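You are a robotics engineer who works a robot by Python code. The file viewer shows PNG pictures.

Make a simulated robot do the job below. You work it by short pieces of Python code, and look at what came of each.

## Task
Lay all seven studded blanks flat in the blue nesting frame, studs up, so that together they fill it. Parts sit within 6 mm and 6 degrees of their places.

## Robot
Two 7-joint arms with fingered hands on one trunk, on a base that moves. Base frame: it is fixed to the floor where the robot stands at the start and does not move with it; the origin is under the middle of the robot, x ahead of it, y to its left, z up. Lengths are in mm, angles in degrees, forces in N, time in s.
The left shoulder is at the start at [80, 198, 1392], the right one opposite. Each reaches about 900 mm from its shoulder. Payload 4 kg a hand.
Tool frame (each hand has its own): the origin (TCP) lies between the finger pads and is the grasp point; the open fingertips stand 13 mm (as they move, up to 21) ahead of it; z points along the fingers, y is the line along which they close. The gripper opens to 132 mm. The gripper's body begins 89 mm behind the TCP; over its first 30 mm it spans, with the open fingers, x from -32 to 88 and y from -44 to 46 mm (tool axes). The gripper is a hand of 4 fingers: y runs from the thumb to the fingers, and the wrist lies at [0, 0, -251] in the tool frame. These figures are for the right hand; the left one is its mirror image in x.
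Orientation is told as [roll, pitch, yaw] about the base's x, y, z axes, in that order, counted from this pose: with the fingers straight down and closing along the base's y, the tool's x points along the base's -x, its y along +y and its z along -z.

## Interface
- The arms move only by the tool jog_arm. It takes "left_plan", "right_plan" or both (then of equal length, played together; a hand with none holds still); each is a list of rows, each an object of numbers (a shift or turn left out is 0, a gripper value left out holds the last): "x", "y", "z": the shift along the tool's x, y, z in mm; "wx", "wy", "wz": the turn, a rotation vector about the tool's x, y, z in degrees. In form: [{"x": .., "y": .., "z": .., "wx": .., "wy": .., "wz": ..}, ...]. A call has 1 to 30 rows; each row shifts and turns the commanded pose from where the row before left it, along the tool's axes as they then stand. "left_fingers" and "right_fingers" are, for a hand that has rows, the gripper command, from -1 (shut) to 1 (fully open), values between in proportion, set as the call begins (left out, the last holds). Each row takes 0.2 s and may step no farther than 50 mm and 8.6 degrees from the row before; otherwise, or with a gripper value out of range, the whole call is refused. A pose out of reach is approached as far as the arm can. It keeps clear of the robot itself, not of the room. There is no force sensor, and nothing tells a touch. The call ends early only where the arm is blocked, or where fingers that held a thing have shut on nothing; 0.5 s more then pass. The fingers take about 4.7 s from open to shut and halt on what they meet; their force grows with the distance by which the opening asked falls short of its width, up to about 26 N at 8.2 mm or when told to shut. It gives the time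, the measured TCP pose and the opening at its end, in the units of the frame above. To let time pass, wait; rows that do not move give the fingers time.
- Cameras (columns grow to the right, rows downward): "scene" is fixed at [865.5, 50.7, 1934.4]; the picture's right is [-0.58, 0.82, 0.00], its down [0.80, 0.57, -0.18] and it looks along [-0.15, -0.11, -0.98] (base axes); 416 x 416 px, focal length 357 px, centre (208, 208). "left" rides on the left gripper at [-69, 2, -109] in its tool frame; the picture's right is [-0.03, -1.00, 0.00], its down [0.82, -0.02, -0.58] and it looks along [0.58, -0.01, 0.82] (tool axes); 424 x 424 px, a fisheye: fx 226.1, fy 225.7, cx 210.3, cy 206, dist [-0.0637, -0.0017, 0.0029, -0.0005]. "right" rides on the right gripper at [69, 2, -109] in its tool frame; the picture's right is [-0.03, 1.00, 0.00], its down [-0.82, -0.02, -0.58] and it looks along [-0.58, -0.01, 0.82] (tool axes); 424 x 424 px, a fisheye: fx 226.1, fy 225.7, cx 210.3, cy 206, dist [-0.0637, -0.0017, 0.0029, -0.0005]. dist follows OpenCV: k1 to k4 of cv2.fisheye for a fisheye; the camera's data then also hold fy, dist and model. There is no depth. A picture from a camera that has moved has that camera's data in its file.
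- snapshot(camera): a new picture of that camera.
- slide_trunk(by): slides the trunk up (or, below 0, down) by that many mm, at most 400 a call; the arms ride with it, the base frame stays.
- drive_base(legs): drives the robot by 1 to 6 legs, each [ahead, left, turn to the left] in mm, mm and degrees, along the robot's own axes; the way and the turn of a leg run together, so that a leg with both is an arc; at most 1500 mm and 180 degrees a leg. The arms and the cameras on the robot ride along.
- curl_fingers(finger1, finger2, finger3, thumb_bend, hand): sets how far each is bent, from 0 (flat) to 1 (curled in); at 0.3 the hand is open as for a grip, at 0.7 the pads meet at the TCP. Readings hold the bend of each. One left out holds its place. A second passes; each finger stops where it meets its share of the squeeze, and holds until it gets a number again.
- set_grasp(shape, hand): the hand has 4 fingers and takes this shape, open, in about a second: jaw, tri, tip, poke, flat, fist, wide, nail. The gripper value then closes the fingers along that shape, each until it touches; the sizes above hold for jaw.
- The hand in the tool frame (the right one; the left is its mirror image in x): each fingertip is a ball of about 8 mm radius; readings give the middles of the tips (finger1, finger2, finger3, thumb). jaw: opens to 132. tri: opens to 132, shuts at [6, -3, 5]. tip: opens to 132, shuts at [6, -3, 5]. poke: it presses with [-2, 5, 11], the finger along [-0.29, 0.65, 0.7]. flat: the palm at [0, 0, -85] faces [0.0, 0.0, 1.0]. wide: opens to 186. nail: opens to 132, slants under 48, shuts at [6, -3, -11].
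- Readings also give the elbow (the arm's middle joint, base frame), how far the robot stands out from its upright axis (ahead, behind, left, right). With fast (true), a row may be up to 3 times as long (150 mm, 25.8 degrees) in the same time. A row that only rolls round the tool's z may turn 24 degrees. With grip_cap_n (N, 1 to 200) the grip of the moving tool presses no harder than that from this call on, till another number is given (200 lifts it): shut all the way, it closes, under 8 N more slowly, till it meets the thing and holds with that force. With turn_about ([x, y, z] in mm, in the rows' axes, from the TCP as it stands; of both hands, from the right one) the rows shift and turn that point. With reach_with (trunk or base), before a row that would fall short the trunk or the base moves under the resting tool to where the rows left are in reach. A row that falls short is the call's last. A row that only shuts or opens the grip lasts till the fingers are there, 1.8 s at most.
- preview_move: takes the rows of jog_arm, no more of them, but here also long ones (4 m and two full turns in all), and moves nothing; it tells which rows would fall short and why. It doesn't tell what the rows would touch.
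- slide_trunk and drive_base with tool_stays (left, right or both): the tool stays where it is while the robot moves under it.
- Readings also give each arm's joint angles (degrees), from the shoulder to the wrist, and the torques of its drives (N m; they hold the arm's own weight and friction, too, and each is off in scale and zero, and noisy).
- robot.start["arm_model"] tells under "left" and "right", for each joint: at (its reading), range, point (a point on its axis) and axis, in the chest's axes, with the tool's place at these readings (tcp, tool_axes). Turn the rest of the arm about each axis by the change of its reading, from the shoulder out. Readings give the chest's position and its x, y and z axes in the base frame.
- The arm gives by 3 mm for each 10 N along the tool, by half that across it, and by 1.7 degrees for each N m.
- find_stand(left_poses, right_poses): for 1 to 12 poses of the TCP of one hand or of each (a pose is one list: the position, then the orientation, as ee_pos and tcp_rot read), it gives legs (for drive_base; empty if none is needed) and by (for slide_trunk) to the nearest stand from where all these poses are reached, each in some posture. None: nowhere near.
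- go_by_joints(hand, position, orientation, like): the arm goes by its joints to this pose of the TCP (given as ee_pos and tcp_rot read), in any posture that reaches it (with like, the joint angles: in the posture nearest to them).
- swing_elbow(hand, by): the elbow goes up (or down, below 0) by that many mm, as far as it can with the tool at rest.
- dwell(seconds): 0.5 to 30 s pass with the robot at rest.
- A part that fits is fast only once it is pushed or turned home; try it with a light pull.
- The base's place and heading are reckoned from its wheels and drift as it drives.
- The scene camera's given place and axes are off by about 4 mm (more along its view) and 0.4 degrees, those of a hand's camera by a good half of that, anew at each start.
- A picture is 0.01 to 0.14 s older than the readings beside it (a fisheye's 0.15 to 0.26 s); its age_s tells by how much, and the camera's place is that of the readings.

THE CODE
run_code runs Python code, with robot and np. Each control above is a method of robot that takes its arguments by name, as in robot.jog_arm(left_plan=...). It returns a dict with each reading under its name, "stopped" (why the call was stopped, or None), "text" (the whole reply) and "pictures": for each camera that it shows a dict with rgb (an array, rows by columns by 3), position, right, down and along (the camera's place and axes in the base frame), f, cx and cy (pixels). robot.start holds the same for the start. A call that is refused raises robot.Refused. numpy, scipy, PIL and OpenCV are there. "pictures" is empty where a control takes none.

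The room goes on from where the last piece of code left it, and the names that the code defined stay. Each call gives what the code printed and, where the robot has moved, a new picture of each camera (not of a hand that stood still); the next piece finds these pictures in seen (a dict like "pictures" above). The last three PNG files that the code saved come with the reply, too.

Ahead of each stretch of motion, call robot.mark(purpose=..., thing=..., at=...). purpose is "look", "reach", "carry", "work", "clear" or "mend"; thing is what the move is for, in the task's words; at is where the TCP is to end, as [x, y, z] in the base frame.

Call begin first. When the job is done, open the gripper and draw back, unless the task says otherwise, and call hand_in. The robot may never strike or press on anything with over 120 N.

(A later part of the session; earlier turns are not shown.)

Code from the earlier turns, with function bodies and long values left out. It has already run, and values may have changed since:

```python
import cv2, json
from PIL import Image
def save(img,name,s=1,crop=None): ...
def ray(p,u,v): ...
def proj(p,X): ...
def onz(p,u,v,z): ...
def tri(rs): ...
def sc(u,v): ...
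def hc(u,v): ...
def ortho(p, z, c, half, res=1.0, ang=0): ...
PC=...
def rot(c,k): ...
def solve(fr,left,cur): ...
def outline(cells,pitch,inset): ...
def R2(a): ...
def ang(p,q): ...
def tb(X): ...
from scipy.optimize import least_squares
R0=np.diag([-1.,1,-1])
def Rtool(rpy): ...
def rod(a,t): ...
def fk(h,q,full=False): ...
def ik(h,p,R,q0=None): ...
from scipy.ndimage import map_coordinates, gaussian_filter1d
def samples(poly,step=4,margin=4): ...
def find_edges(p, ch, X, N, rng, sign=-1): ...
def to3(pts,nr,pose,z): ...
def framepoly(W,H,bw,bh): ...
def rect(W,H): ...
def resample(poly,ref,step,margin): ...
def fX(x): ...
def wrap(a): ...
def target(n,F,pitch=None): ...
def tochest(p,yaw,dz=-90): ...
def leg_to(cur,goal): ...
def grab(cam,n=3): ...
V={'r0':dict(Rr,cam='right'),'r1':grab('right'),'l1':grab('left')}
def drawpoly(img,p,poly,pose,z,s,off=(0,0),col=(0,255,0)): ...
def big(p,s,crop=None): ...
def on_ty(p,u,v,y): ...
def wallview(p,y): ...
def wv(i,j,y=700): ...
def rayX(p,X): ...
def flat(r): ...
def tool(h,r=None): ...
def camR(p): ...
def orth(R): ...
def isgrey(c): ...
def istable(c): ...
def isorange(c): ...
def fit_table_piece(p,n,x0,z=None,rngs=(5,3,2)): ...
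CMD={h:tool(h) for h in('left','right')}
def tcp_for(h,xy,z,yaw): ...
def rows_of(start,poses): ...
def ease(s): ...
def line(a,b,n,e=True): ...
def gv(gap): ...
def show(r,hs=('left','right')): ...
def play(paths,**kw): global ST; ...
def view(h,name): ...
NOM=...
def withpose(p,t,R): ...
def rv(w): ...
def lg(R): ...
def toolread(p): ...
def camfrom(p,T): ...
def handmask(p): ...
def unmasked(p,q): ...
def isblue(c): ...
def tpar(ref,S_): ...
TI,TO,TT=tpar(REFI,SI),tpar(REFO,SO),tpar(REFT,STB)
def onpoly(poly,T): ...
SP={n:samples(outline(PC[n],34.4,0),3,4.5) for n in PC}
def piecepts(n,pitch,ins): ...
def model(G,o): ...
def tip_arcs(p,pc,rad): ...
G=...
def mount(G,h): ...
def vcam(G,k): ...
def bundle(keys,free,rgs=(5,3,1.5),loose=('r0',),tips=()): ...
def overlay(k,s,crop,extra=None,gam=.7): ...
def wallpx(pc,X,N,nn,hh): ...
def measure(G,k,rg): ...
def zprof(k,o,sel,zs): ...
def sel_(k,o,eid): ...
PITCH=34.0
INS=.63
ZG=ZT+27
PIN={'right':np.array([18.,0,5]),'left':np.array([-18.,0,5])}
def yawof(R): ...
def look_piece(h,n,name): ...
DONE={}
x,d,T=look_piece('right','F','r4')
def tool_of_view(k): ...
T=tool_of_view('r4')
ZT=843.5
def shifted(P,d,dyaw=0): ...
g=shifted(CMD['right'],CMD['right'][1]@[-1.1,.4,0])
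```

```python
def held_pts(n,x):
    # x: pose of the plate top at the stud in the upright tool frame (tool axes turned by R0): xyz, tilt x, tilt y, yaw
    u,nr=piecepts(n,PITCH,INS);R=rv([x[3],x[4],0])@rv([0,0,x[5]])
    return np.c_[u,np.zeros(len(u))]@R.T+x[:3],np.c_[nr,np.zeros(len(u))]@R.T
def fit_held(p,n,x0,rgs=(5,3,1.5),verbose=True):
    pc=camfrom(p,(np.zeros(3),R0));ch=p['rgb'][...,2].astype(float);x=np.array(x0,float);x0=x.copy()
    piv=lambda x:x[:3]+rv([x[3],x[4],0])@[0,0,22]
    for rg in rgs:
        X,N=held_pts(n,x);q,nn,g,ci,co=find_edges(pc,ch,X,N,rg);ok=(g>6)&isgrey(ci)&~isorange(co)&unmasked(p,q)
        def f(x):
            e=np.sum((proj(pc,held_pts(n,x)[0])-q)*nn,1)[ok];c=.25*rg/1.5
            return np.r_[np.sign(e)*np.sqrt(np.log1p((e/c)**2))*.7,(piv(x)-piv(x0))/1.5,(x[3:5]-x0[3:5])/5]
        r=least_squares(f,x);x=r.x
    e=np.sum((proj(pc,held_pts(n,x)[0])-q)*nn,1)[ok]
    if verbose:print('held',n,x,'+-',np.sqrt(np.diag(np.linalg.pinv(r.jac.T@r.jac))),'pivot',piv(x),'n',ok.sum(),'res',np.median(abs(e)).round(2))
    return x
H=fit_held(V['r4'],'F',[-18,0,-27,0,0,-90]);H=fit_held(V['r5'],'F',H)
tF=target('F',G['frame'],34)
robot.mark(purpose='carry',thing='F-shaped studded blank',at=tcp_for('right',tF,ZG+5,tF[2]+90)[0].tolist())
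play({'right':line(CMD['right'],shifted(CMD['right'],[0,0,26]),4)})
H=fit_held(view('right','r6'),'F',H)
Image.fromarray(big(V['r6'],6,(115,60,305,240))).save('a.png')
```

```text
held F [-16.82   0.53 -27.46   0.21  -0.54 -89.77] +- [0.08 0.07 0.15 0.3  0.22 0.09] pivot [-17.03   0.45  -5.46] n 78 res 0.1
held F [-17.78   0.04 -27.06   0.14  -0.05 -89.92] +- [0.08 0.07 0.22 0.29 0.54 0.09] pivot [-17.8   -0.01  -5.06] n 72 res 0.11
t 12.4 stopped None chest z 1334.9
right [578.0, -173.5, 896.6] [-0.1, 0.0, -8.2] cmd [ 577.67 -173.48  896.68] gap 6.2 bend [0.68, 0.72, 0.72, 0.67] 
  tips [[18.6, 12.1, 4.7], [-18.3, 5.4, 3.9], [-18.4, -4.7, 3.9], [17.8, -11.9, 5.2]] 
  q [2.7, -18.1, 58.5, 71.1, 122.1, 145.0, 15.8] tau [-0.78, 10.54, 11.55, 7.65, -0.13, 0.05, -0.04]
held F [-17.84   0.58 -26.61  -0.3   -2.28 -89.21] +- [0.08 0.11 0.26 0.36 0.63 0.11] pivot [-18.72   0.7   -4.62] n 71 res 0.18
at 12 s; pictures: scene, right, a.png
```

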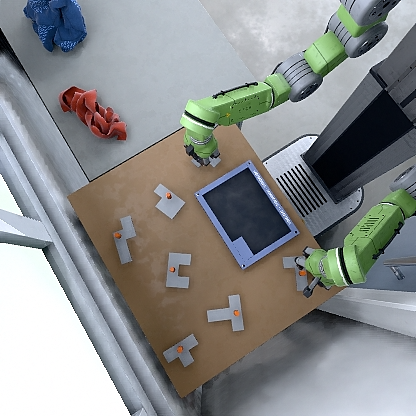

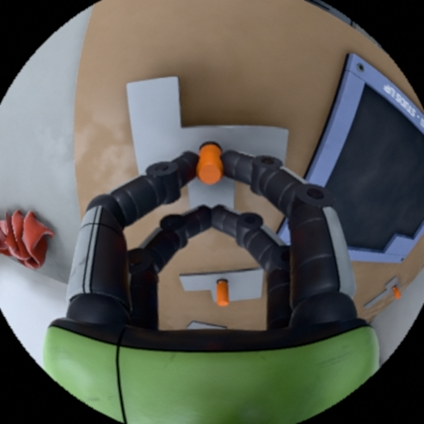

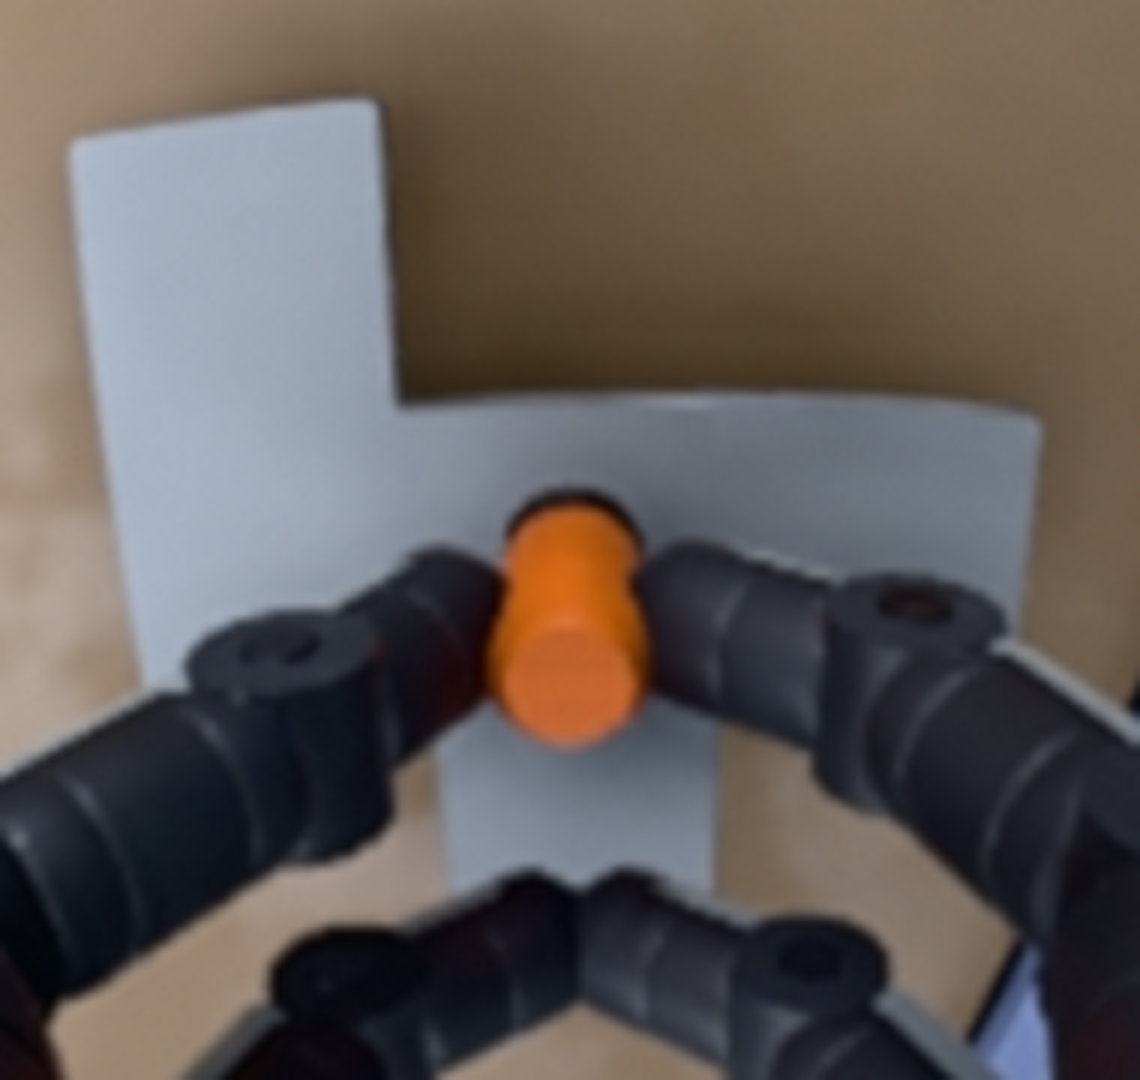

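```python
def edges_gen(p,ch,X,N,T,rng,sign=-1):
    uv=proj(p,X);t=proj(p,X+T*.5)-uv;t/=np.linalg.norm(t,axis=1)[:,None]
    n=np.stack([t[:,1],-t[:,0]],1);n*=np.sign(np.sum(n*(proj(p,X+N*.5)-uv),1))[:,None]
    s=np.arange(-rng-3,rng+3.01,.125);Q=uv[:,None]+n[:,None]*s[None,:,None]
    g=sign*gaussian_filter1d(map_coordinates(ch,[Q[...,1],Q[...,0]],order=1,mode='nearest'),5,axis=1,order=1)*8
    g2=g.copy();g2[:,abs(s)>rng]=-1e9;j=g2.argmax(1);r=np.arange(len(j));a,b,c=g[r,j-1],g[r,j],g[r,j+1]
    d=s[j]+.125*np.clip(.5*(a-c)/np.minimum(a-2*b+c,-1e-9),-1,1)
    return uv+n*d[:,None],n,b*((b>=a)&(b>=c))
STUD={'right':[6.,7.],'left':[6.,7.]}
def stud_pts(h,x,rr=None):
    rt,rc=rr if rr is not None else STUD[h];sg=1 if h=='right' else -1;R=rv([x[3],x[4],0])
    a=np.radians(np.linspace(-40,40,10));b=np.radians(np.linspace(-55,55,12))
    D=np.r_[np.c_[sg*np.cos(a),np.sin(a),0*a],np.c_[-sg*np.cos(b),np.sin(b),0*b]]
    P=D*np.r_[[rt]*10,[rc]*12][:,None]+np.r_[[32.]*10,[0]*12][:,None]*[0,0,1]
    return P@R.T+x[:3],D@R.T
def calib_stud(p,x):
    h=p['cam'];pc=camfrom(p,(np.zeros(3),R0));ch=p['rgb'][...,2].astype(float);rr=np.array(STUD[h])
    for i in range(2):
        X,N=stud_pts(h,x,rr);q,nn,g=edges_gen(pc,ch,X,N,np.cross([0,0,1.],N),2.5,1);ok=g>6
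        r=least_squares(lambda rr:np.sum((proj(pc,stud_pts(h,x,rr)[0])-q)*nn,1)[ok],rr);rr=r.x
    print('stud',rr,r.fun.round(2));STUD[h]=list(rr)
def fit_held(p,n,x0,rgs=(4,2.5,1.5),verbose=True,flat=False):
    h=p['cam'];pc=camfrom(p,(np.zeros(3),R0));ch=p['rgb'][...,2].astype(float);x=np.array(x0,float);x0=x.copy()
    piv=lambda x:x[:3]+rv([x[3],x[4],0])@[0,0,22]
    for rg in rgs:
        X,N=held_pts(n,x);q,nn,g,ci,co=find_edges(pc,ch,X,N,rg);ok=(g>5)&isgrey(ci*1.3)&~isorange(co)&unmasked(p,q)
        w=wallpx(pc,X,N,nn,4)[ok];vis=w>.15
        Xs,Ns=stud_pts(h,x);qs,ns,gs=edges_gen(pc,ch,Xs,Ns,np.cross([0,0,1.],Ns),rg,1);oks=gs>6
        def ee(x):
            e=np.sum((proj(pc,held_pts(n,x)[0])-q)*nn,1)[ok]
            e=np.where(vis,.75*(e-np.clip(e,-w,.3))+.15*e,e)
            return np.r_[e,np.sum((proj(pc,stud_pts(h,x)[0])-qs)*ns,1)[oks]]
        def f(x):
            e=ee(x);c=.25*rg/1.5
            return np.r_[np.sign(e)*np.sqrt(np.log1p((e/c)**2))*.7,(piv(x)-piv(x0))/1.5,x[3:5]/.1 if flat else (x[3:5]-x0[3:5])/5]
        r=least_squares(f,x);x=r.x
    if verbose:print('held',n,x,'+-',np.sqrt(np.diag(np.linalg.pinv(r.jac.T@r.jac))),'pivot',piv(x),'n',ok.sum(),(~vis).sum(),oks.sum(),'res',np.median(abs(ee(x))).round(2))
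    return x
T=tool_of_view('r4');Ru=T[1]@R0;x4=np.r_[Ru.T@(np.r_[G['F'][:2],G['zt'][0]]-T[0]),lg(Ru.T@rv([0,0,yawof(T[1])]))[:2],G['F'][2]-yawof(T[1])];print(x4)
calib_stud(V['r4'],x4)
H=fit_held(V['r4'],'F',x4);H=fit_held(V['r5'],'F',H);H=fit_held(V['r6'],'F',H)
ZF=848.5  # plate top when lying in the frame
def pose_for(H,t,ztop):
    yaw=t[2]-H[5];R=Rtool([0,0,yaw]);return np.r_[t[:2],ztop]-R@R0@H[:3],R
def bez(a,b,n,lift=0,dyaw=None,via=None):
    dy=wrap(yawof(b[1])-yawof(a[1])) if dyaw is None else dyaw+wrap(yawof(b[1])-yawof(a[1])-dyaw)
    rest=lg(b[1]@(rv([0,0,dy])@a[1]).T);out=[]
    for i in range(1,n+1):
        u=i/n;s=ease(u);t=a[0]+(b[0]-a[0])*s+[0,0,lift*np.sin(np.pi*u)]
        if via is not None:t=t+np.r_[via,0]*4*s*(1-s)
        out.append((t,rv(rest*s)@rv([0,0,dy*s])@a[1]))
    return out
g=pose_for(H,tF,ZF+11)
play({'right':bez(CMD['right'],g,12,8)})
H=fit_held(view('right','r7'),'F',H)
Image.fromarray(big(V['r7'],3)).save('a.png')
```

```text
[-16.72   0.56 -27.6    0.12  -0.16 -89.9 ]
stud [6.21 6.85] [ 0.39  0.58  0.51  0.28  0.14  0.17  0.11 -0.38 -0.81 -0.95 -0.37 -0.19 -0.05  0.05  0.34  0.22  0.17  0.18  0.13  0.09 -0.19 -0.36]
held F [-16.7    0.62 -27.5   -0.25  -0.44 -89.89] +- [0.08 0.08 0.14 0.31 0.15 0.12] pivot [-16.87   0.72  -5.5 ] n 78 49 22 res 0.09
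held F [-17.78  -0.   -26.95   0.21  -0.81 -89.78] +- [0.08 0.08 0.22 0.34 0.31 0.12] pivot [-18.09  -0.08  -4.95] n 72 43 22 res 0.08
held F [-17.51   0.13 -26.4    1.41  -0.81 -89.59] +- [0.07 0.07 0.19 0.22 0.27 0.11] pivot [-17.82  -0.42  -4.41] n 72 43 22 res 0.11
t 15.0 stopped None chest z 1334.9
right [611.0, 12.8, 885.8] [-0.4, 0.1, -22.7] cmd [611.89  12.83 885.9 ] gap 6.2 bend [0.68, 0.72, 0.72, 0.67] 
  tips [[18.6, 12.1, 4.7], [-18.3, 5.4, 3.9], [-18.4, -4.7, 3.9], [17.8, -11.9, 5.2]] 
  q [-26.1, -12.4, 46.2, 79.2, 118.5, 149.3, 55.6] tau [-0.05, 11.17, 11.1, 7.6, 0.07, -0.03, -0.06]
held F [-17.53   0.4  -26.02   0.91  -1.09 -89.65] +- [0.08 0.08 0.19 0.28 0.29 0.12] pivot [-17.94   0.04  -4.02] n 70 42 22 res 0.1
at 15 s; pictures: scene, right, a.png
```

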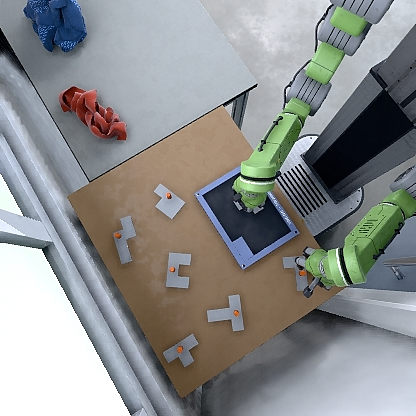

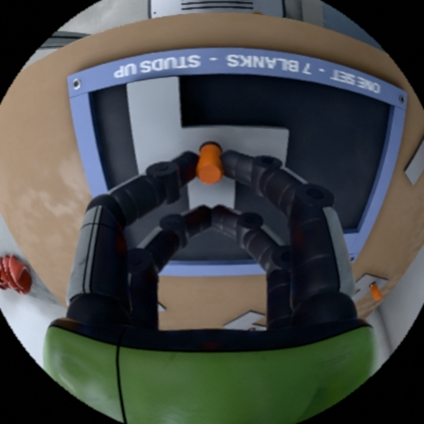

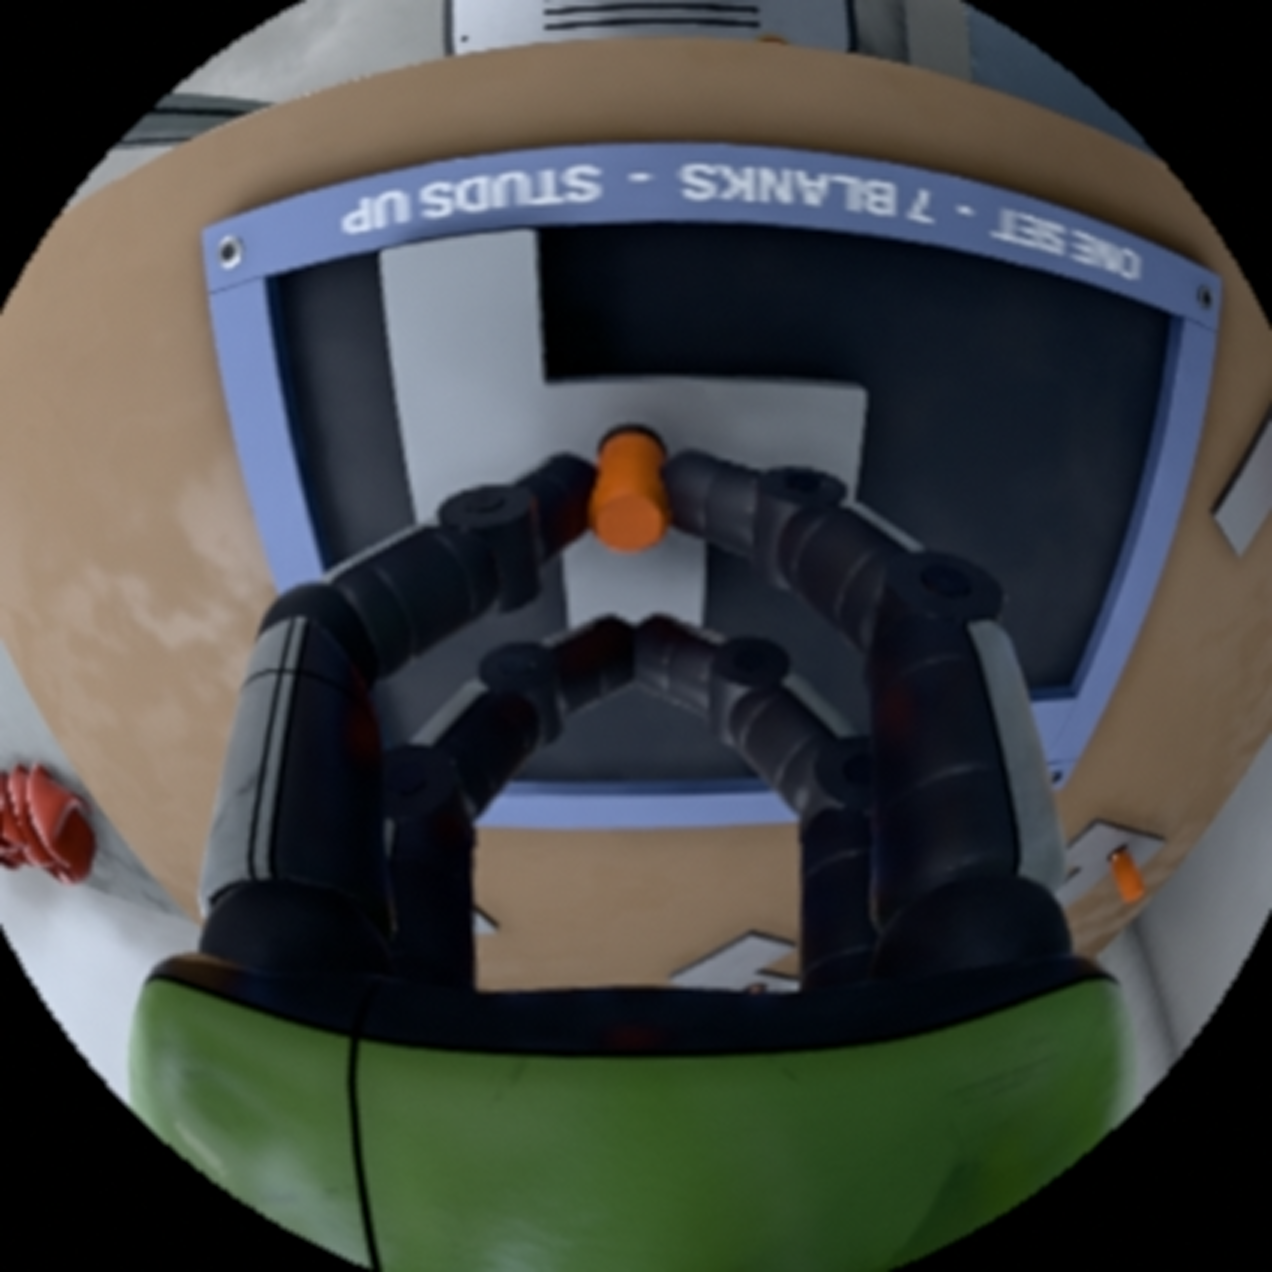

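```python
def heldmask(p,n,H):
    pc=camfrom(p,(np.zeros(3),R0));poly=outline(PC[n],PITCH,-2.);pts=np.concatenate([np.linspace(poly[i],poly[(i+1)%len(poly)],8) for i in range(len(poly))])
    R=rv([H[3],H[4],0])@rv([0,0,H[5]]);m=np.zeros((424,424),np.uint8)
    for z in(0,-4):cv2.fillPoly(m,[np.round(proj(pc,np.c_[pts,np.full(len(pts),z)]@R.T+H[:3])).astype(np.int32)],1)
    p['hm']=m
def notheld(p,q):
    if 'hm' not in p:return np.ones(len(q),bool)
    i=np.clip(np.round(q).astype(int),0,423);return p['hm'][i[:,1],i[:,0]]==0
def model(G,o):
    if o=='fi': return to3(onpoly(framepoly(*G['fd'][:4]),TI),-TI[2],G['frame'],G['zf'][0])
    if o=='fo': return to3(onpoly(rect(*G['fd'][4:6]),TO),TO[2],G['frame'],G['zf'][0])
    if o[0]=='@': return to3(*piecepts(o[1:],*G['pi']),placed(G,o[1:]),G['zf'][0]+G['zp'][0])
    return to3(*piecepts(o,*G['pi']),G[o],G['zt'][0])
def placed(G,n,off=None):
    off=G['@'+n] if off is None else off
    t=target(n,G['frame'],G['pi'][0]);return np.r_[t[:2]+R2(G['frame'][2])@np.asarray(off[:2]),t[2]+off[2]]
G['zp']=np.array([-3.])
def measure(G,k,rg):
    p=V[k];pc=vcam(G,k);ch=np.asarray(p['rgb'],float)[...,2];out=[]
    for o in p['objs']:
        X,N=model(G,o)
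        if p['cam']!='scene' and np.linalg.norm(X.mean(0)-pc['position'])>520:continue
        q,nn,g,ci,co=find_edges(pc,ch,X,N,rg if p['cam']!='scene' else min(rg,2))
        w=wallpx(pc,X,N,nn,7)
        ok=(g>8)&unmasked(p,q)&notheld(p,q)&(isblue(ci)&((w<.25)|((g>.2*ci[:,2])&(np.linalg.norm(X-pc['position'],axis=1)<230))) if o[0]=='f' else isgrey(ci*1.2)&~isorange(co))
        if ok.sum()>8:out.append((o,ok,q[ok],nn[ok]))
    return out
V['r7']['objs']=['fi','fo'];heldmask(V['r7'],'F',H)
KEYS=['s0','r1','r2','r3','r4','r7','l1','l2','l3']
bundle(KEYS,['frame','fd','zf','zt','pi','bias','rad','mright','mleft','dleft']+list(PC),rgs=(4,2,1.5),tips=('r3','r4','l3'))
MNT={h:mount(G,h) for h in NOM}
def edge_report(k):
    pc=vcam(G,k)
    for o,ok,q,nn in measure(G,k,1.5):
        X,N=model(G,o);ids={'fi':TI[0],'fo':TO[0]}.get(o);ids=SP[o.lstrip('@')][2] if ids is None else ids
        d=np.array([(onz(pc,*qq,xx[2])-xx)@n_ for qq,xx,n_ in zip(q,X[ok],N[ok])])
        print(k,o,{int(i):(int((ids[ok]==i).sum()),round(float(np.median(d[ids[ok]==i])),2)) for i in set(ids[ok])})
edge_report('r7')
def held_world(k,H):
    T=tool_of_view(k);Ru=T[1]@R0;R=Ru@rv([H[3],H[4],0])@rv([0,0,H[5]]);return T[0]+Ru@H[:3],R
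def offset(k,n,H):
    P,R=held_world(k,H);t=placed(G,n,[0,0,0]);yaw=np.degrees(np.arctan2(R[1,0],R[0,0]))
    Pb=P+R@[0,0,-3]
    off=np.r_[R2(-G['frame'][2])@(Pb[:2]-t[:2]),wrap(yaw-t[2])];c=np.c_[outline(PC[n],PITCH,INS),np.zeros(len(outline(PC[n],PITCH,INS)))]@R.T+P
    print('offset col,row,deg',off,'top z - rim',round(P[2]-G['zf'][0],2),'corners',(c[:,2].min()-G['zf'][0]).round(1),(c[:,2].max()-G['zf'][0]).round(1),'lean col,row',np.degrees(R2(-G['frame'][2])@R[:2,2]));return off,P[2]-G['zf'][0]
PITCH,INS=G['pi'];H=fit_held(V['r7'],'F',H);offset('r7','F',H)
Image.fromarray(overlay('r7',4,(55,35,424,300))).save('a.png')
```

```text
frame [ 640.69   38.53 -112.58] +- [0.58 0.44 0.1 ]
fd [240.15 171.18  68.14  34.11 276.25 207.78] +- [0.48 0.36 0.24 0.27 0.54 0.4 ]
zf [850.48] +- [0.94]
zt [842.65] +- [0.96]
pi [34.12  0.68] +- [0.07 0.06]
bias [ 0.06 -0.01] +- [0.05 0.03]
rad [7.69] +- [0.15]
mright [ 1.26 -0.01 -0.35  0.02 -0.06 -0.05] +- [0.5  0.25 0.9  0.05 0.05 0.1 ]
mleft [-0.57 -0.52 -1.4   0.03  0.01 -0.05] +- [0.62 0.43 0.98 0.13 0.14 0.15]
dleft [ 0.93  0.18  0.07 -0.04  0.02 -0.  ] +- [0.92 0.75 1.05 0.13 0.13 0.13]
P [ 735.34 -187.05  -92.28] +- [0.69 0.45 0.17]
F [ 558.92 -171.33  -98.11] +- [0.54 0.35 0.12]
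L [ 696.01  275.15 -141.59] +- [0.85 0.8  0.13]
T5 [ 902.89  180.58 -137.75] +- [1.01 0.91 0.33]
T4 [1077.4   105.68  -23.29] +- [1.26 1.09 0.37]
U [909.97 -44.62  30.85] +- [0.91 0.76 0.4 ]
N [ 923.47 -239.76 -125.74] +- [1.   0.85 0.31]
vs0 [-1.24  3.3  -3.01 -0.1   0.13 -0.1 ] +- [3.53 3.42 2.16 0.17 0.18 0.11]
vr1 [ 0.48  1.04 -0.06  0.04 -0.01 -0.  ] +- [0.29 0.29 0.33 0.04 0.05 0.04]
vr2 [ 0.22 -0.06  0.26 -0.   -0.05  0.01] +- [0.26 0.27 0.29 0.04 0.05 0.04]
vr3 [ 0.02 -0.44 -0.9  -0.03  0.01  0.02] +- [0.26 0.26 0.25 0.05 0.05 0.04]
vr4 [-0.51 -0.15  0.23 -0.01  0.01  0.01] +- [0.26 0.26 0.27 0.05 0.04 0.04]
vr7 [-0.3  -0.43  0.47 -0.01  0.02 -0.04] +- [0.34 0.36 0.28 0.05 0.05 0.04]
vl1 [ 1.39 -0.17  0.32 -0.05  0.   -0.02] +- [0.89 0.7  1.05 0.13 0.14 0.13]
vl2 [ 0.68  0.03  0.02 -0.05  0.02  0.01] +- [0.87 0.68 1.05 0.13 0.14 0.13]
vl3 [ 0.83  0.7  -0.12 -0.03  0.04  0.  ] +- [1.   0.83 1.06 0.13 0.14 0.14]
{('s0', 'fi'): (95, 0.07), ('s0', 'fo'): (162, 0.07), ('s0', 'P'): (93, 0.06), ('s0', 'F'): (106, 0.05), ('s0', 'L'): (90, 0.12), ('s0', 'T5'): (112, 0.1), ('s0', 'T4'): (93, 0.07), ('s0', 'U'): (112, 0.1), ('s0', 'N'): (105, 0.06), ('r1', 'fi'): (100, 0.05), ('r1', 'fo'): (108, 0.09), ('r1', 'P'): (92, 0.07), ('r1', 'F'): (112, 0.08), ('r2', 'fi'): (99, 0.07), ('r2', 'fo'): (97, 0.08), ('r2', 'P'): (85, 0.07), ('r2', 'F'): (112, 0.07), ('r3', 'fi'): (33, 0.06), ('r3', 'fo'): (54, 0.06), ('r3', 'P'): (91, 0.07), ('r3', 'F'): (99, 0.07), ('r4', 'fi'): (35, 0.07), ('r4', 'fo'): (36, 0.08), ('r4', 'P'): (72, 0.07), ('r4', 'F'): (77, 0.11), ('r7', 'fi'): (68, 0.09), ('r7', 'fo'): (131, 0.07), ('l1', 'fo'): (119, 0.07), ('l1', 'F'): (62, 0.06), ('l1', 'L'): (91, 0.06), ('l2', 'fi'): (52, 0.19), ('l2', 'fo'): (91, 0.07), ('l2', 'F'): (10, 0.08), ('l2', 'L'): (83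, 0.04), ('l3', 'fi'): (31, 0.16), ('l3', 'fo'): (49, 0.09), ('l3', 'L'): (81, 0.06), ('r3', 'tip0'): (16, 0.62), ('r3', 'tip1'): (16, 0.25), ('r3', 'tip2'): (16, 0.25), ('r3', 'tip3'): (16, 0.26), ('r4', 'tip0'): (15, 0.01), ('r4', 'tip1'): (16, 0.13), ('r4', 'tip2'): (16, 1.01), ('r4', 'tip3'): (15, 0.62), ('l3', 'tip0'): (16, 0.48), ('l3', 'tip1'): (16, 0.26), ('l3', 'tip2'): (16, 0.55), ('l3', 'tip3'): (16, 0.44)}
r7 fi {0: (48, -0.01), 1: (16, -0.02), 2: (4, -0.48)}
r7 fo {0: (54, -0.0), 1: (17, -0.13), 2: (24, 0.12), 3: (36, 0.07)}
held F [-17.43   0.4  -26.31   0.86  -0.95 -89.7 ] +- [0.09 0.08 0.19 0.3  0.29 0.12] pivot [-17.8    0.07  -4.31] n 68 42 22 res 0.11
offset col,row,deg [ 1.41 -0.88  0.16] top z - rim 9.0 corners 7.9 9.8 lean col,row [ 0.49 -0.77]
at 15 s; pictures: a.png
```

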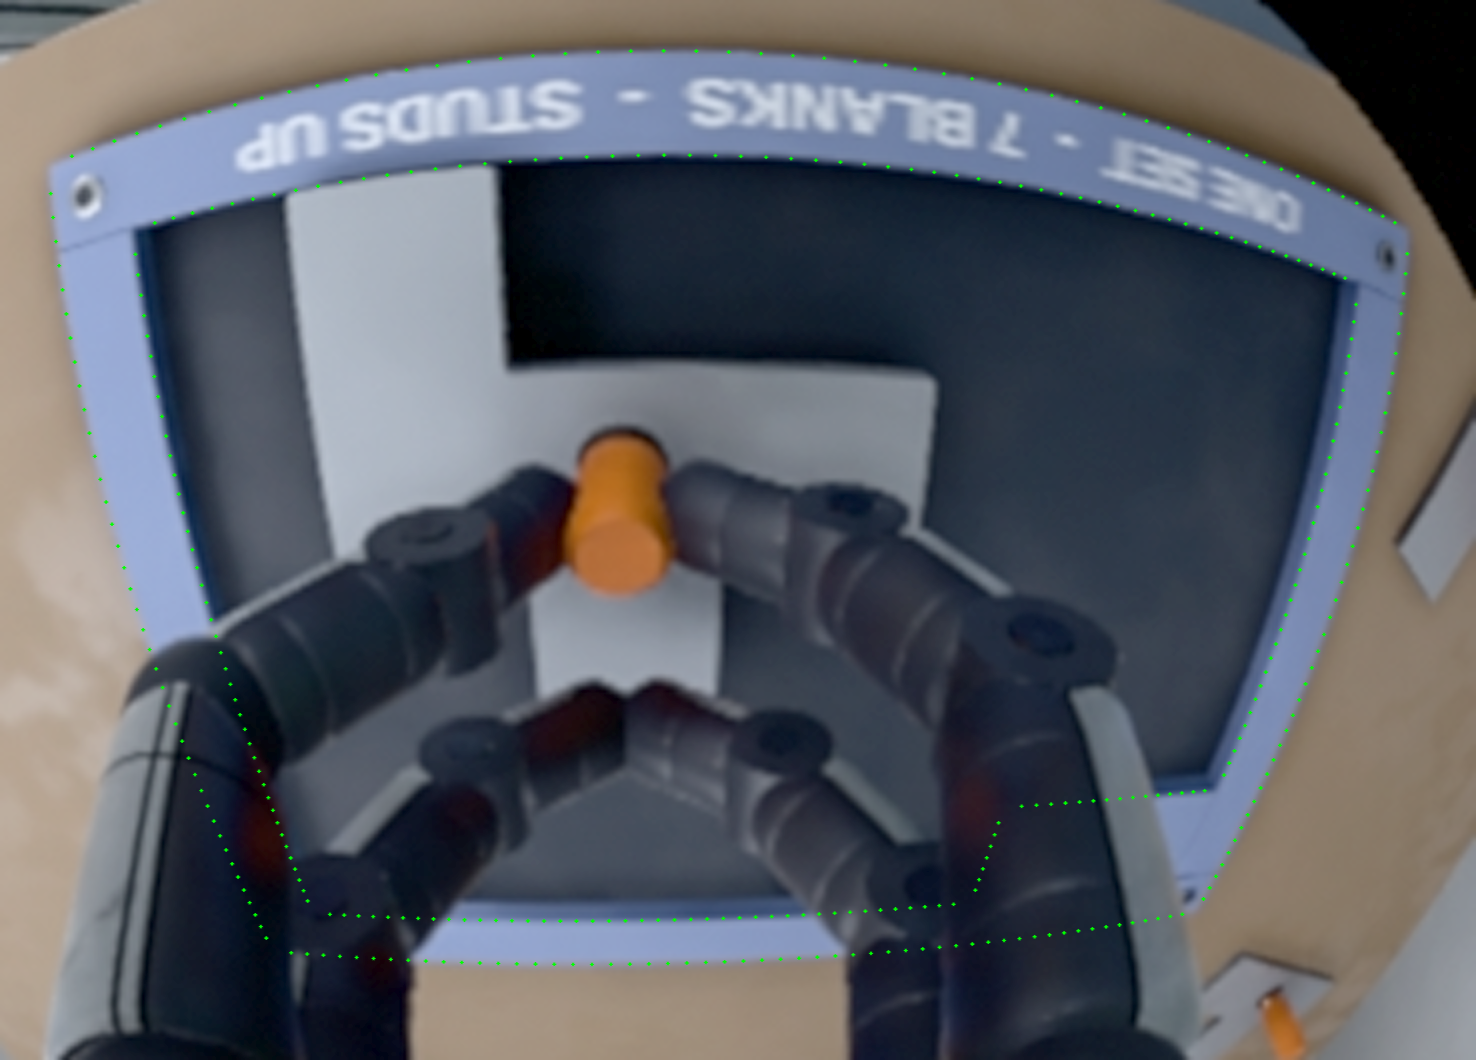

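```python
def locate(k,objs=None,rgs=(4,2,1.5),free=(),verbose=True):
    p=V[k]
    if objs is not None:p['objs']=objs
    G.setdefault('v'+k,np.zeros(6));names=['v'+k]+list(free);sz=np.cumsum([0]+[len(G[n]) for n in names]);x00=np.concatenate([G[n] for n in names])
    def un(x):
        g=dict(G);g.update({n:x[sz[i]:sz[i+1]] for i,n in enumerate(names)});return g
    for rg in rgs:
        M=measure(G,k,rg)
        def ee(g):
            pc=vcam(g,k);return np.concatenate([np.sum((proj(pc,model(g,o)[0][ok])-q)*nn,1)+g['bias'][0] for o,ok,q,nn in M])
        def f(x):
            g=un(x);e=ee(g);c=.25*rg/1.5
            return np.r_[np.sign(e)*np.sqrt(np.log1p((e/c)**2))*.5,g['v'+k]/([6,6,8,.5,.5,.5] if p['cam']=='scene' else [1.5,1.5,.8,.1,.1,.2]),(x-x00)[6:]/3]
        r=least_squares(f,np.concatenate([G[n] for n in names]));G.update(un(r.x))
    sd=np.sqrt(np.diag(np.linalg.pinv(r.jac.T@r.jac)))
    if verbose:
        for i,n in enumerate(names):print(n,G[n],'+-',sd[sz[i]:sz[i+1]])
        print({o:int(ok.sum()) for o,ok,q,nn in M},'res',np.median(abs(ee(G))).round(2))
def check(h,n,k,H,free=()):
    p=view(h,k);H=fit_held(p,n,H);heldmask(p,n,H);p['H']=H
    locate(k,['fi','fo']+['@'+m for m in DONE],free=free);offset(k,n,H);return H
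def corrected(h,k,n,H,off,zrel,tilt_gain=.7):
    T=tool_of_view(k);P,R=held_world(k,H);t=placed(G,n,off)
    w=lg(rv([0,0,t[2]])@R.T);w[:2]*=tilt_gain;dR=rv(w)
    Pn=np.r_[t[:2],G['zf'][0]+zrel];tn=Pn+dR@(T[0]-P)
    return CMD[h][0]+tn-T[0],dR@CMD[h][1]
def descend(a,b,n,first=2):
    # sideways part first, then straight down
    out=[];w=lg(b[1]@a[1].T)
    for i in range(1,n+1):
        s=min(1,i/first);u=ease(i/n);t=a[0]+(b[0]-a[0])*[s,s,u];out.append((t,rv(w*s)@a[1]))
    return out
g=corrected('right','r7','F',H,[-.3,.1,0],-.5)
play({'right':descend(CMD['right'],g,5,1)})
H=check('right','F','r8',H)
Image.fromarray(overlay('r8',4,(55,35,424,300))).save('a.png')
```

```text
t 16.3 stopped None chest z 1334.9
right [615.1, 15.7, 879.8] [-0.4, 0.9, -23.2] cmd [613.78  14.04 876.24] gap 6.2 bend [0.68, 0.72, 0.72, 0.67] 
  tips [[18.6, 12.1, 4.7], [-18.3, 5.4, 3.9], [-18.4, -4.7, 3.9], [17.8, -11.9, 5.2]] 
  q [-26.2, -10.7, 44.3, 78.4, 119.6, 148.4, 57.0] tau [-0.19, 9.53, 8.65, 5.1, 0.11, 0.19, -0.09]
held F [-18.65   0.03 -25.96   0.31   2.43 -89.66] +- [0.08 0.07 0.19 0.27 0.3  0.11] pivot [-17.72  -0.09  -3.98] n 69 44 22 res 0.08
vr8 [-0.87  0.59 -0.83 -0.04  0.03 -0.02] +- [0.12 0.21 0.11 0.07 0.07 0.03]
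{'fi': 69, 'fo': 127} res 0.08
offset col,row,deg [-2.85 -1.77 -0.31] top z - rim 2.21 corners -0.8 5.2 lean col,row [-0.1   3.34]
at 16 s; pictures: scene, right, a.png
```

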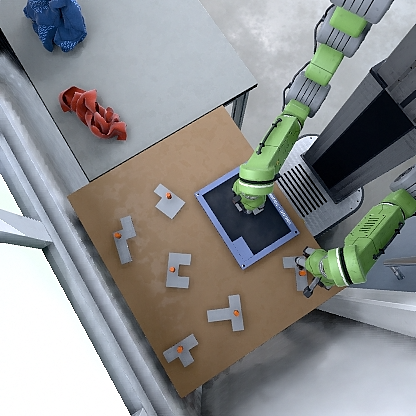

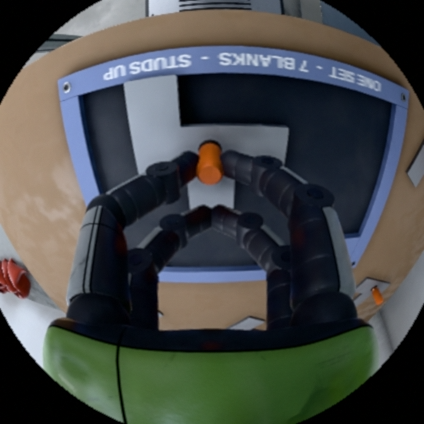

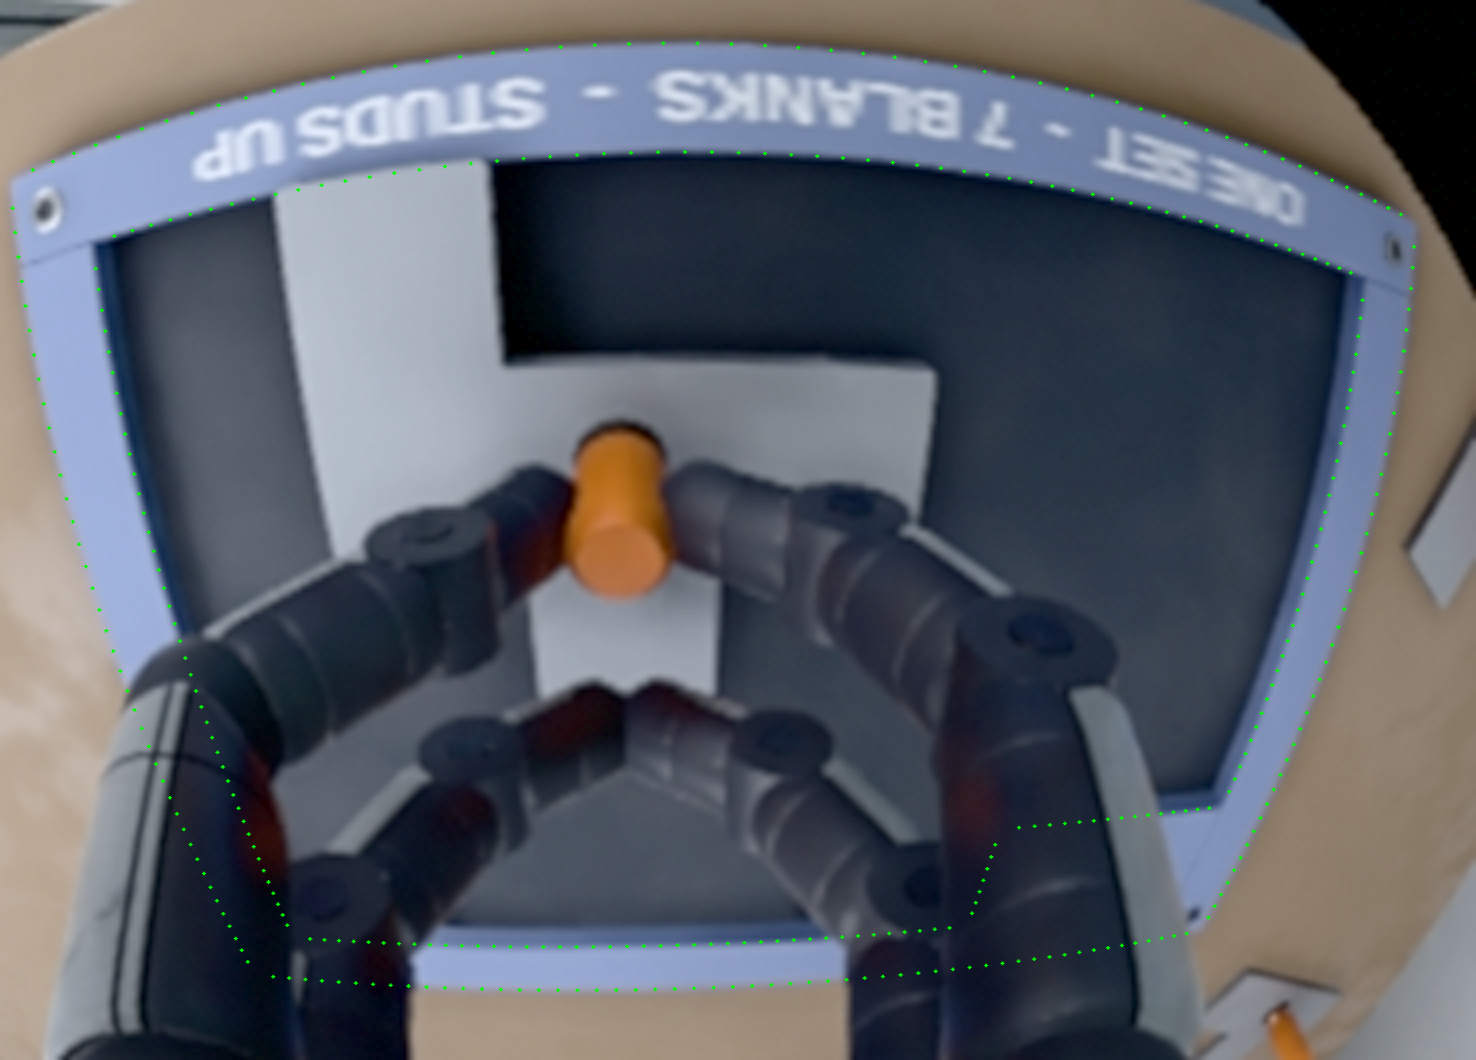

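```python
def fr(d): return np.r_[R2(G['frame'][2])@np.asarray(d[:2],float),d[2]]
a=shifted(CMD['right'],[0,0,5]);b=shifted(a,fr([1.5,3.,1]))
robot.mark(purpose='mend',thing='F-shaped studded blank',at=b[0].tolist())
play({'right':[a,b]})
H=check('right','F','r9',H)
for k in('r7','r8','r9'):
    T=tool_of_view(k);print(k,'tool-cmd',T[0]-V[k]['cmd'][0],lg(T[1]@V[k]['cmd'][1].T))
Image.fromarray(overlay('r9',4,(55,35,424,300))).save('a.png')
```

```text
t 17.1 stopped None chest z 1334.7
right [615.8, 12.2, 883.2] [-0.4, 0.9, -23.2] cmd [615.97  11.51 882.24] gap 6.2 bend [0.68, 0.72, 0.72, 0.67] 
  tips [[18.6, 12.1, 4.7], [-18.3, 5.4, 3.9], [-18.4, -4.7, 3.9], [17.8, -11.9, 5.2]] 
  q [-25.7, -10.8, 45.3, 77.9, 118.8, 149.3, 55.8] tau [-0.31, 11.95, 11.1, 6.95, 0.12, 0.0, -0.09]
held F [-17.5    0.41 -26.19   0.76  -0.82 -89.81] +- [0.07 0.08 0.18 0.28 0.28 0.11] pivot [-17.81   0.12  -4.19] n 71 42 22 res 0.08
vr9 [-1.2   2.22 -2.05 -0.03  0.07 -0.03] +- [0.13 0.21 0.11 0.07 0.07 0.03]
{'fi': 73, 'fo': 128} res 0.06
offset col,row,deg [-1.43  1.45 -0.48] top z - rim 4.71 corners 4.4 5.0 lean col,row [0.33 0.09]
r7 tool-cmd [-1.16 -0.65 -0.17] [-0.28  0.31  0.26]
r8 tool-cmd [-0.49  1.98  2.11] [ 0.05  0.38 -0.07]
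r9 tool-cmd [-1.64  2.1  -1.15] [ 0.07  0.38 -0.1 ]
at 17 s; pictures: scene, right, a.png
```

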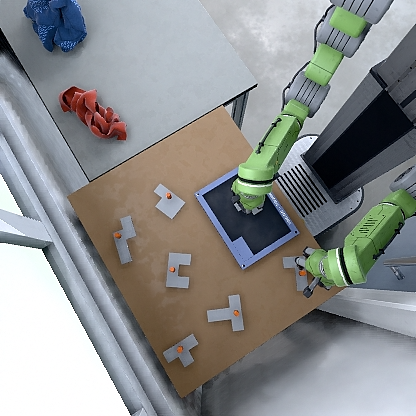

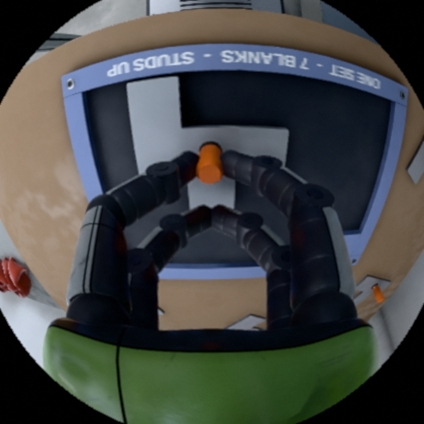

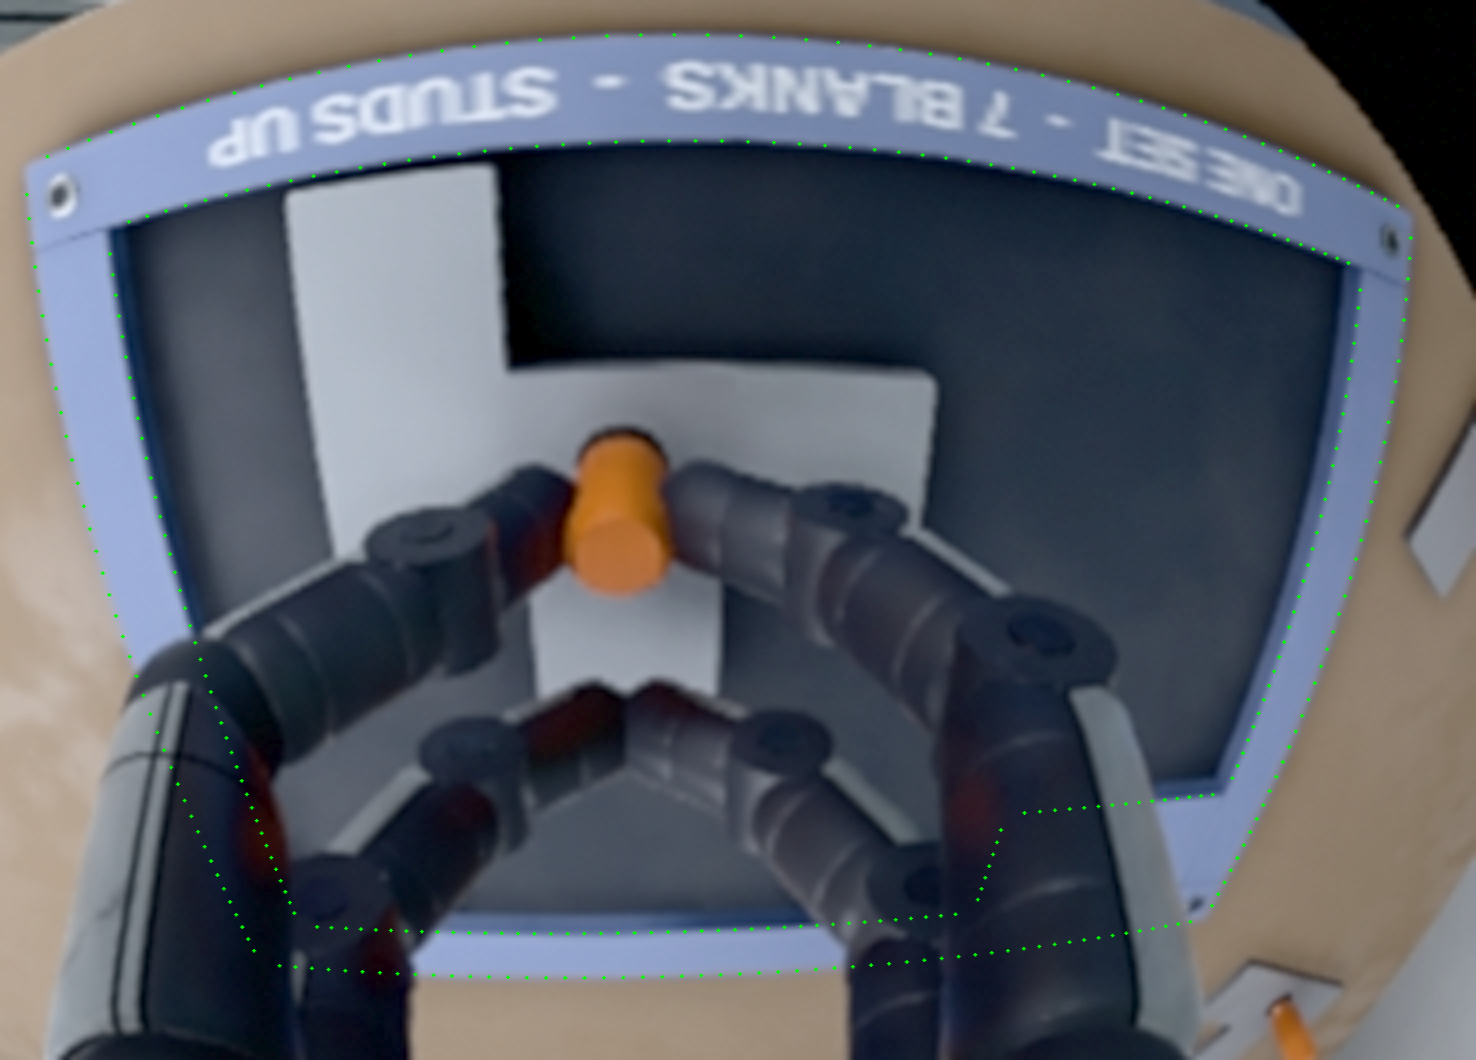

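```python
g=corrected('right','r9','F',H,[-.3,.5,0],-1.5,0)
robot.mark(purpose='carry',thing='F-shaped studded blank',at=g[0].tolist())
play({'right':descend(CMD['right'],g,4,3)})
H=check('right','F','r10',H)
def trk(k): T=tool_of_view(k);print(k,'tool-cmd',T[0]-V[k]['cmd'][0],lg(T[1]@V[k]['cmd'][1].T))
trk('r10')
Image.fromarray(overlay('r10',4,(55,35,424,300))).save('a.png')
```

```text
t 18.1 stopped None chest z 1333.4
right [613.3, 11.0, 876.0] [-0.5, 0.9, -22.7] cmd [614.73  10.98 876.03] gap 6.2 bend [0.68, 0.72, 0.72, 0.67] 
  tips [[18.6, 12.1, 4.7], [-18.3, 5.4, 3.9], [-18.4, -4.7, 3.9], [17.8, -11.9, 5.2]] 
  q [-25.8, -10.8, 44.0, 78.6, 119.9, 147.9, 56.6] tau [-0.78, 12.04, 11.1, 7.73, 0.08, 0.0, -0.05]
held F [-17.53   0.4  -26.24   0.69  -0.62 -89.83] +- [0.07 0.08 0.18 0.29 0.28 0.11] pivot [-17.76   0.14  -4.24] n 70 42 22 res 0.07
vr10 [ 0.22  1.39 -0.03  0.    0.   -0.03] +- [0.12 0.2  0.11 0.07 0.07 0.03]
{'fi': 67, 'fo': 126} res 0.08
offset col,row,deg [-0.27  0.61  0.  ] top z - rim -0.2 corners -0.5 0.1 lean col,row [0.21 0.32]
r10 tool-cmd [-1.48  2.04  0.2 ] [ 0.03  0.42 -0.07]
at 18 s; pictures: scene, right, a.png
```

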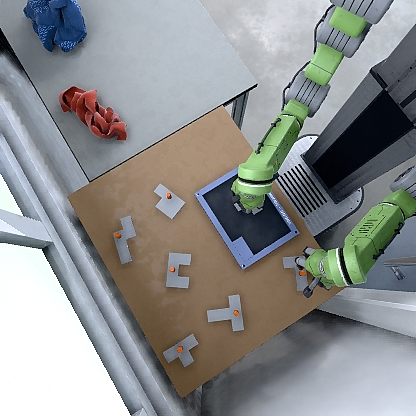

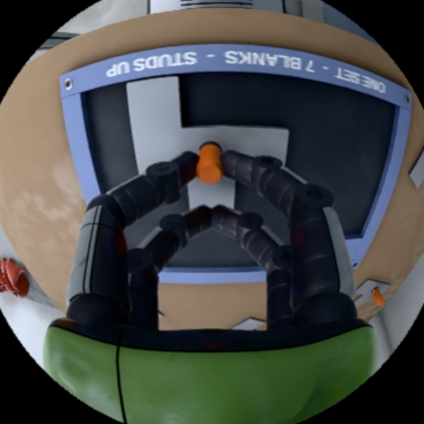

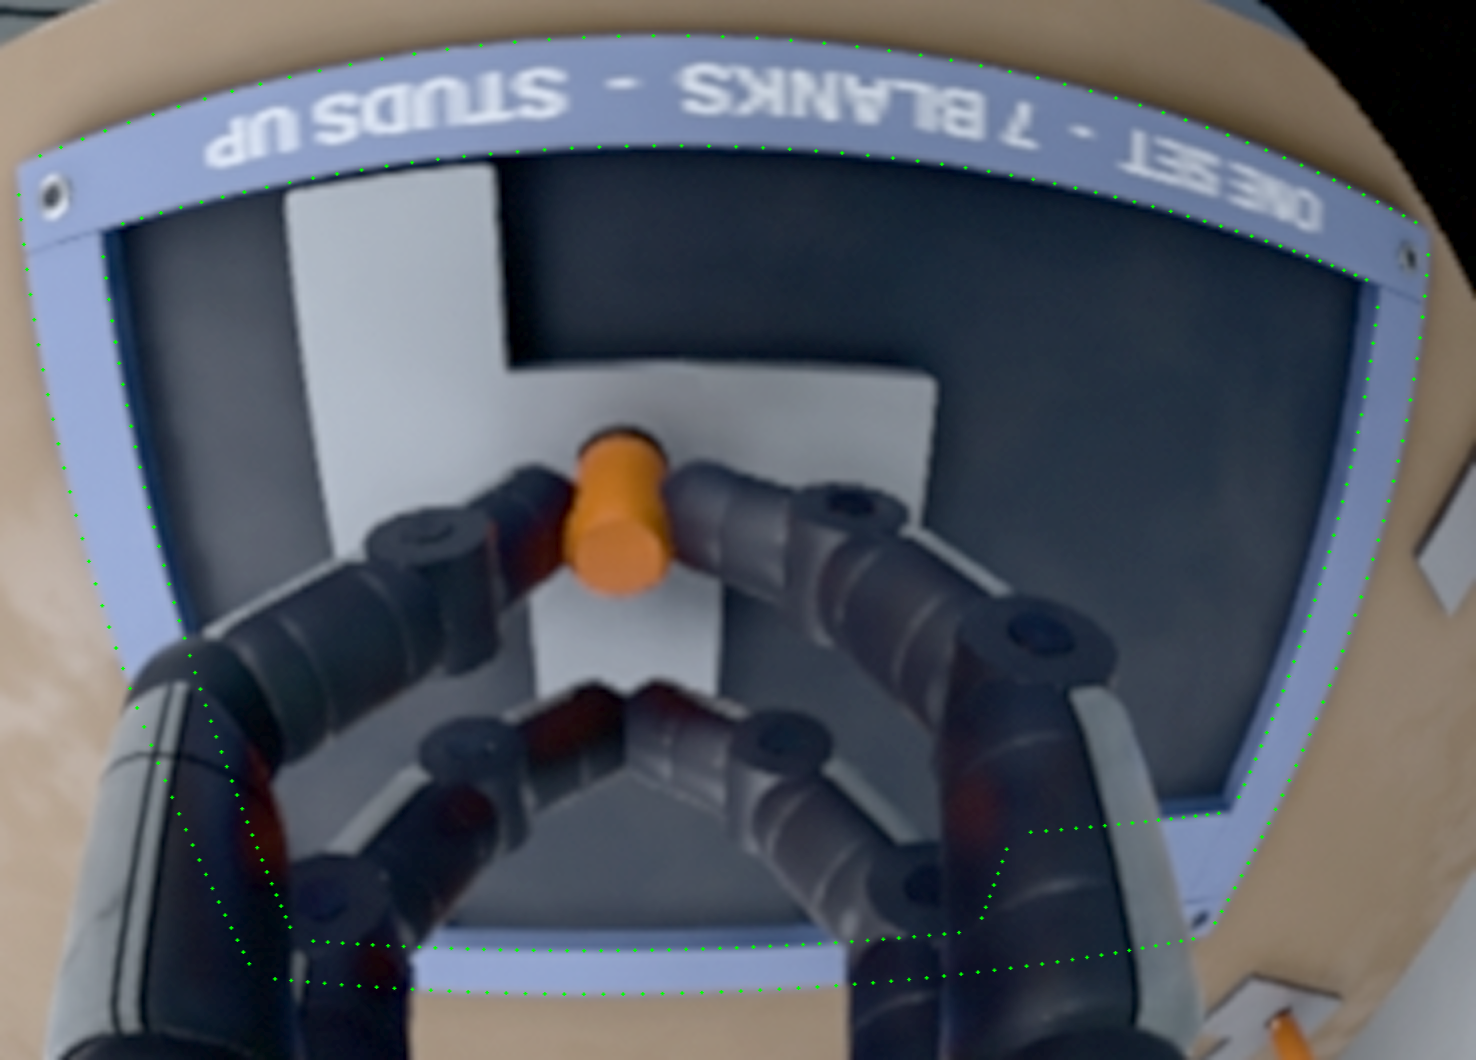

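```python
g=corrected('right','r10','F',H,[-.3,.05,0],-2.9,0)
play({'right':descend(CMD['right'],g,2,1)})
H=check('right','F','r11',H);trk('r11')
```

```text
t 18.7 stopped None chest z 1336.4
right [614.4, 12.6, 875.1] [-0.5, 0.9, -22.7] cmd [614.21  11.24 873.33] gap 6.2 bend [0.68, 0.72, 0.72, 0.67] 
  tips [[18.6, 12.1, 4.7], [-18.3, 5.4, 3.9], [-18.4, -4.7, 3.9], [17.8, -11.9, 5.2]] 
  q [-25.8, -10.5, 43.5, 78.6, 120.3, 147.5, 56.8] tau [0.22, 10.18, 9.39, 5.63, -0.29, -0.25, -0.13]
held F [-17.13   0.21 -26.03   0.37  -1.11 -89.83] +- [0.09 0.09 0.21 0.32 0.34 0.13] pivot [-17.56   0.07  -4.04] n 70 41 22 res 0.1
vr11 [-0.53  1.32 -0.32 -0.04 -0.01  0.  ] +- [0.12 0.2  0.11 0.07 0.07 0.03]
{'fi': 67, 'fo': 125} res 0.09
offset col,row,deg [-0.28  0.65  0.05] top z - rim -1.34 corners -1.5 -1.1 lean col,row [-0.09 -0.25]
r11 tool-cmd [-1.27  2.14  1.58] [ 0.01  0.34 -0.03]
at 19 s; pictures: scene
```

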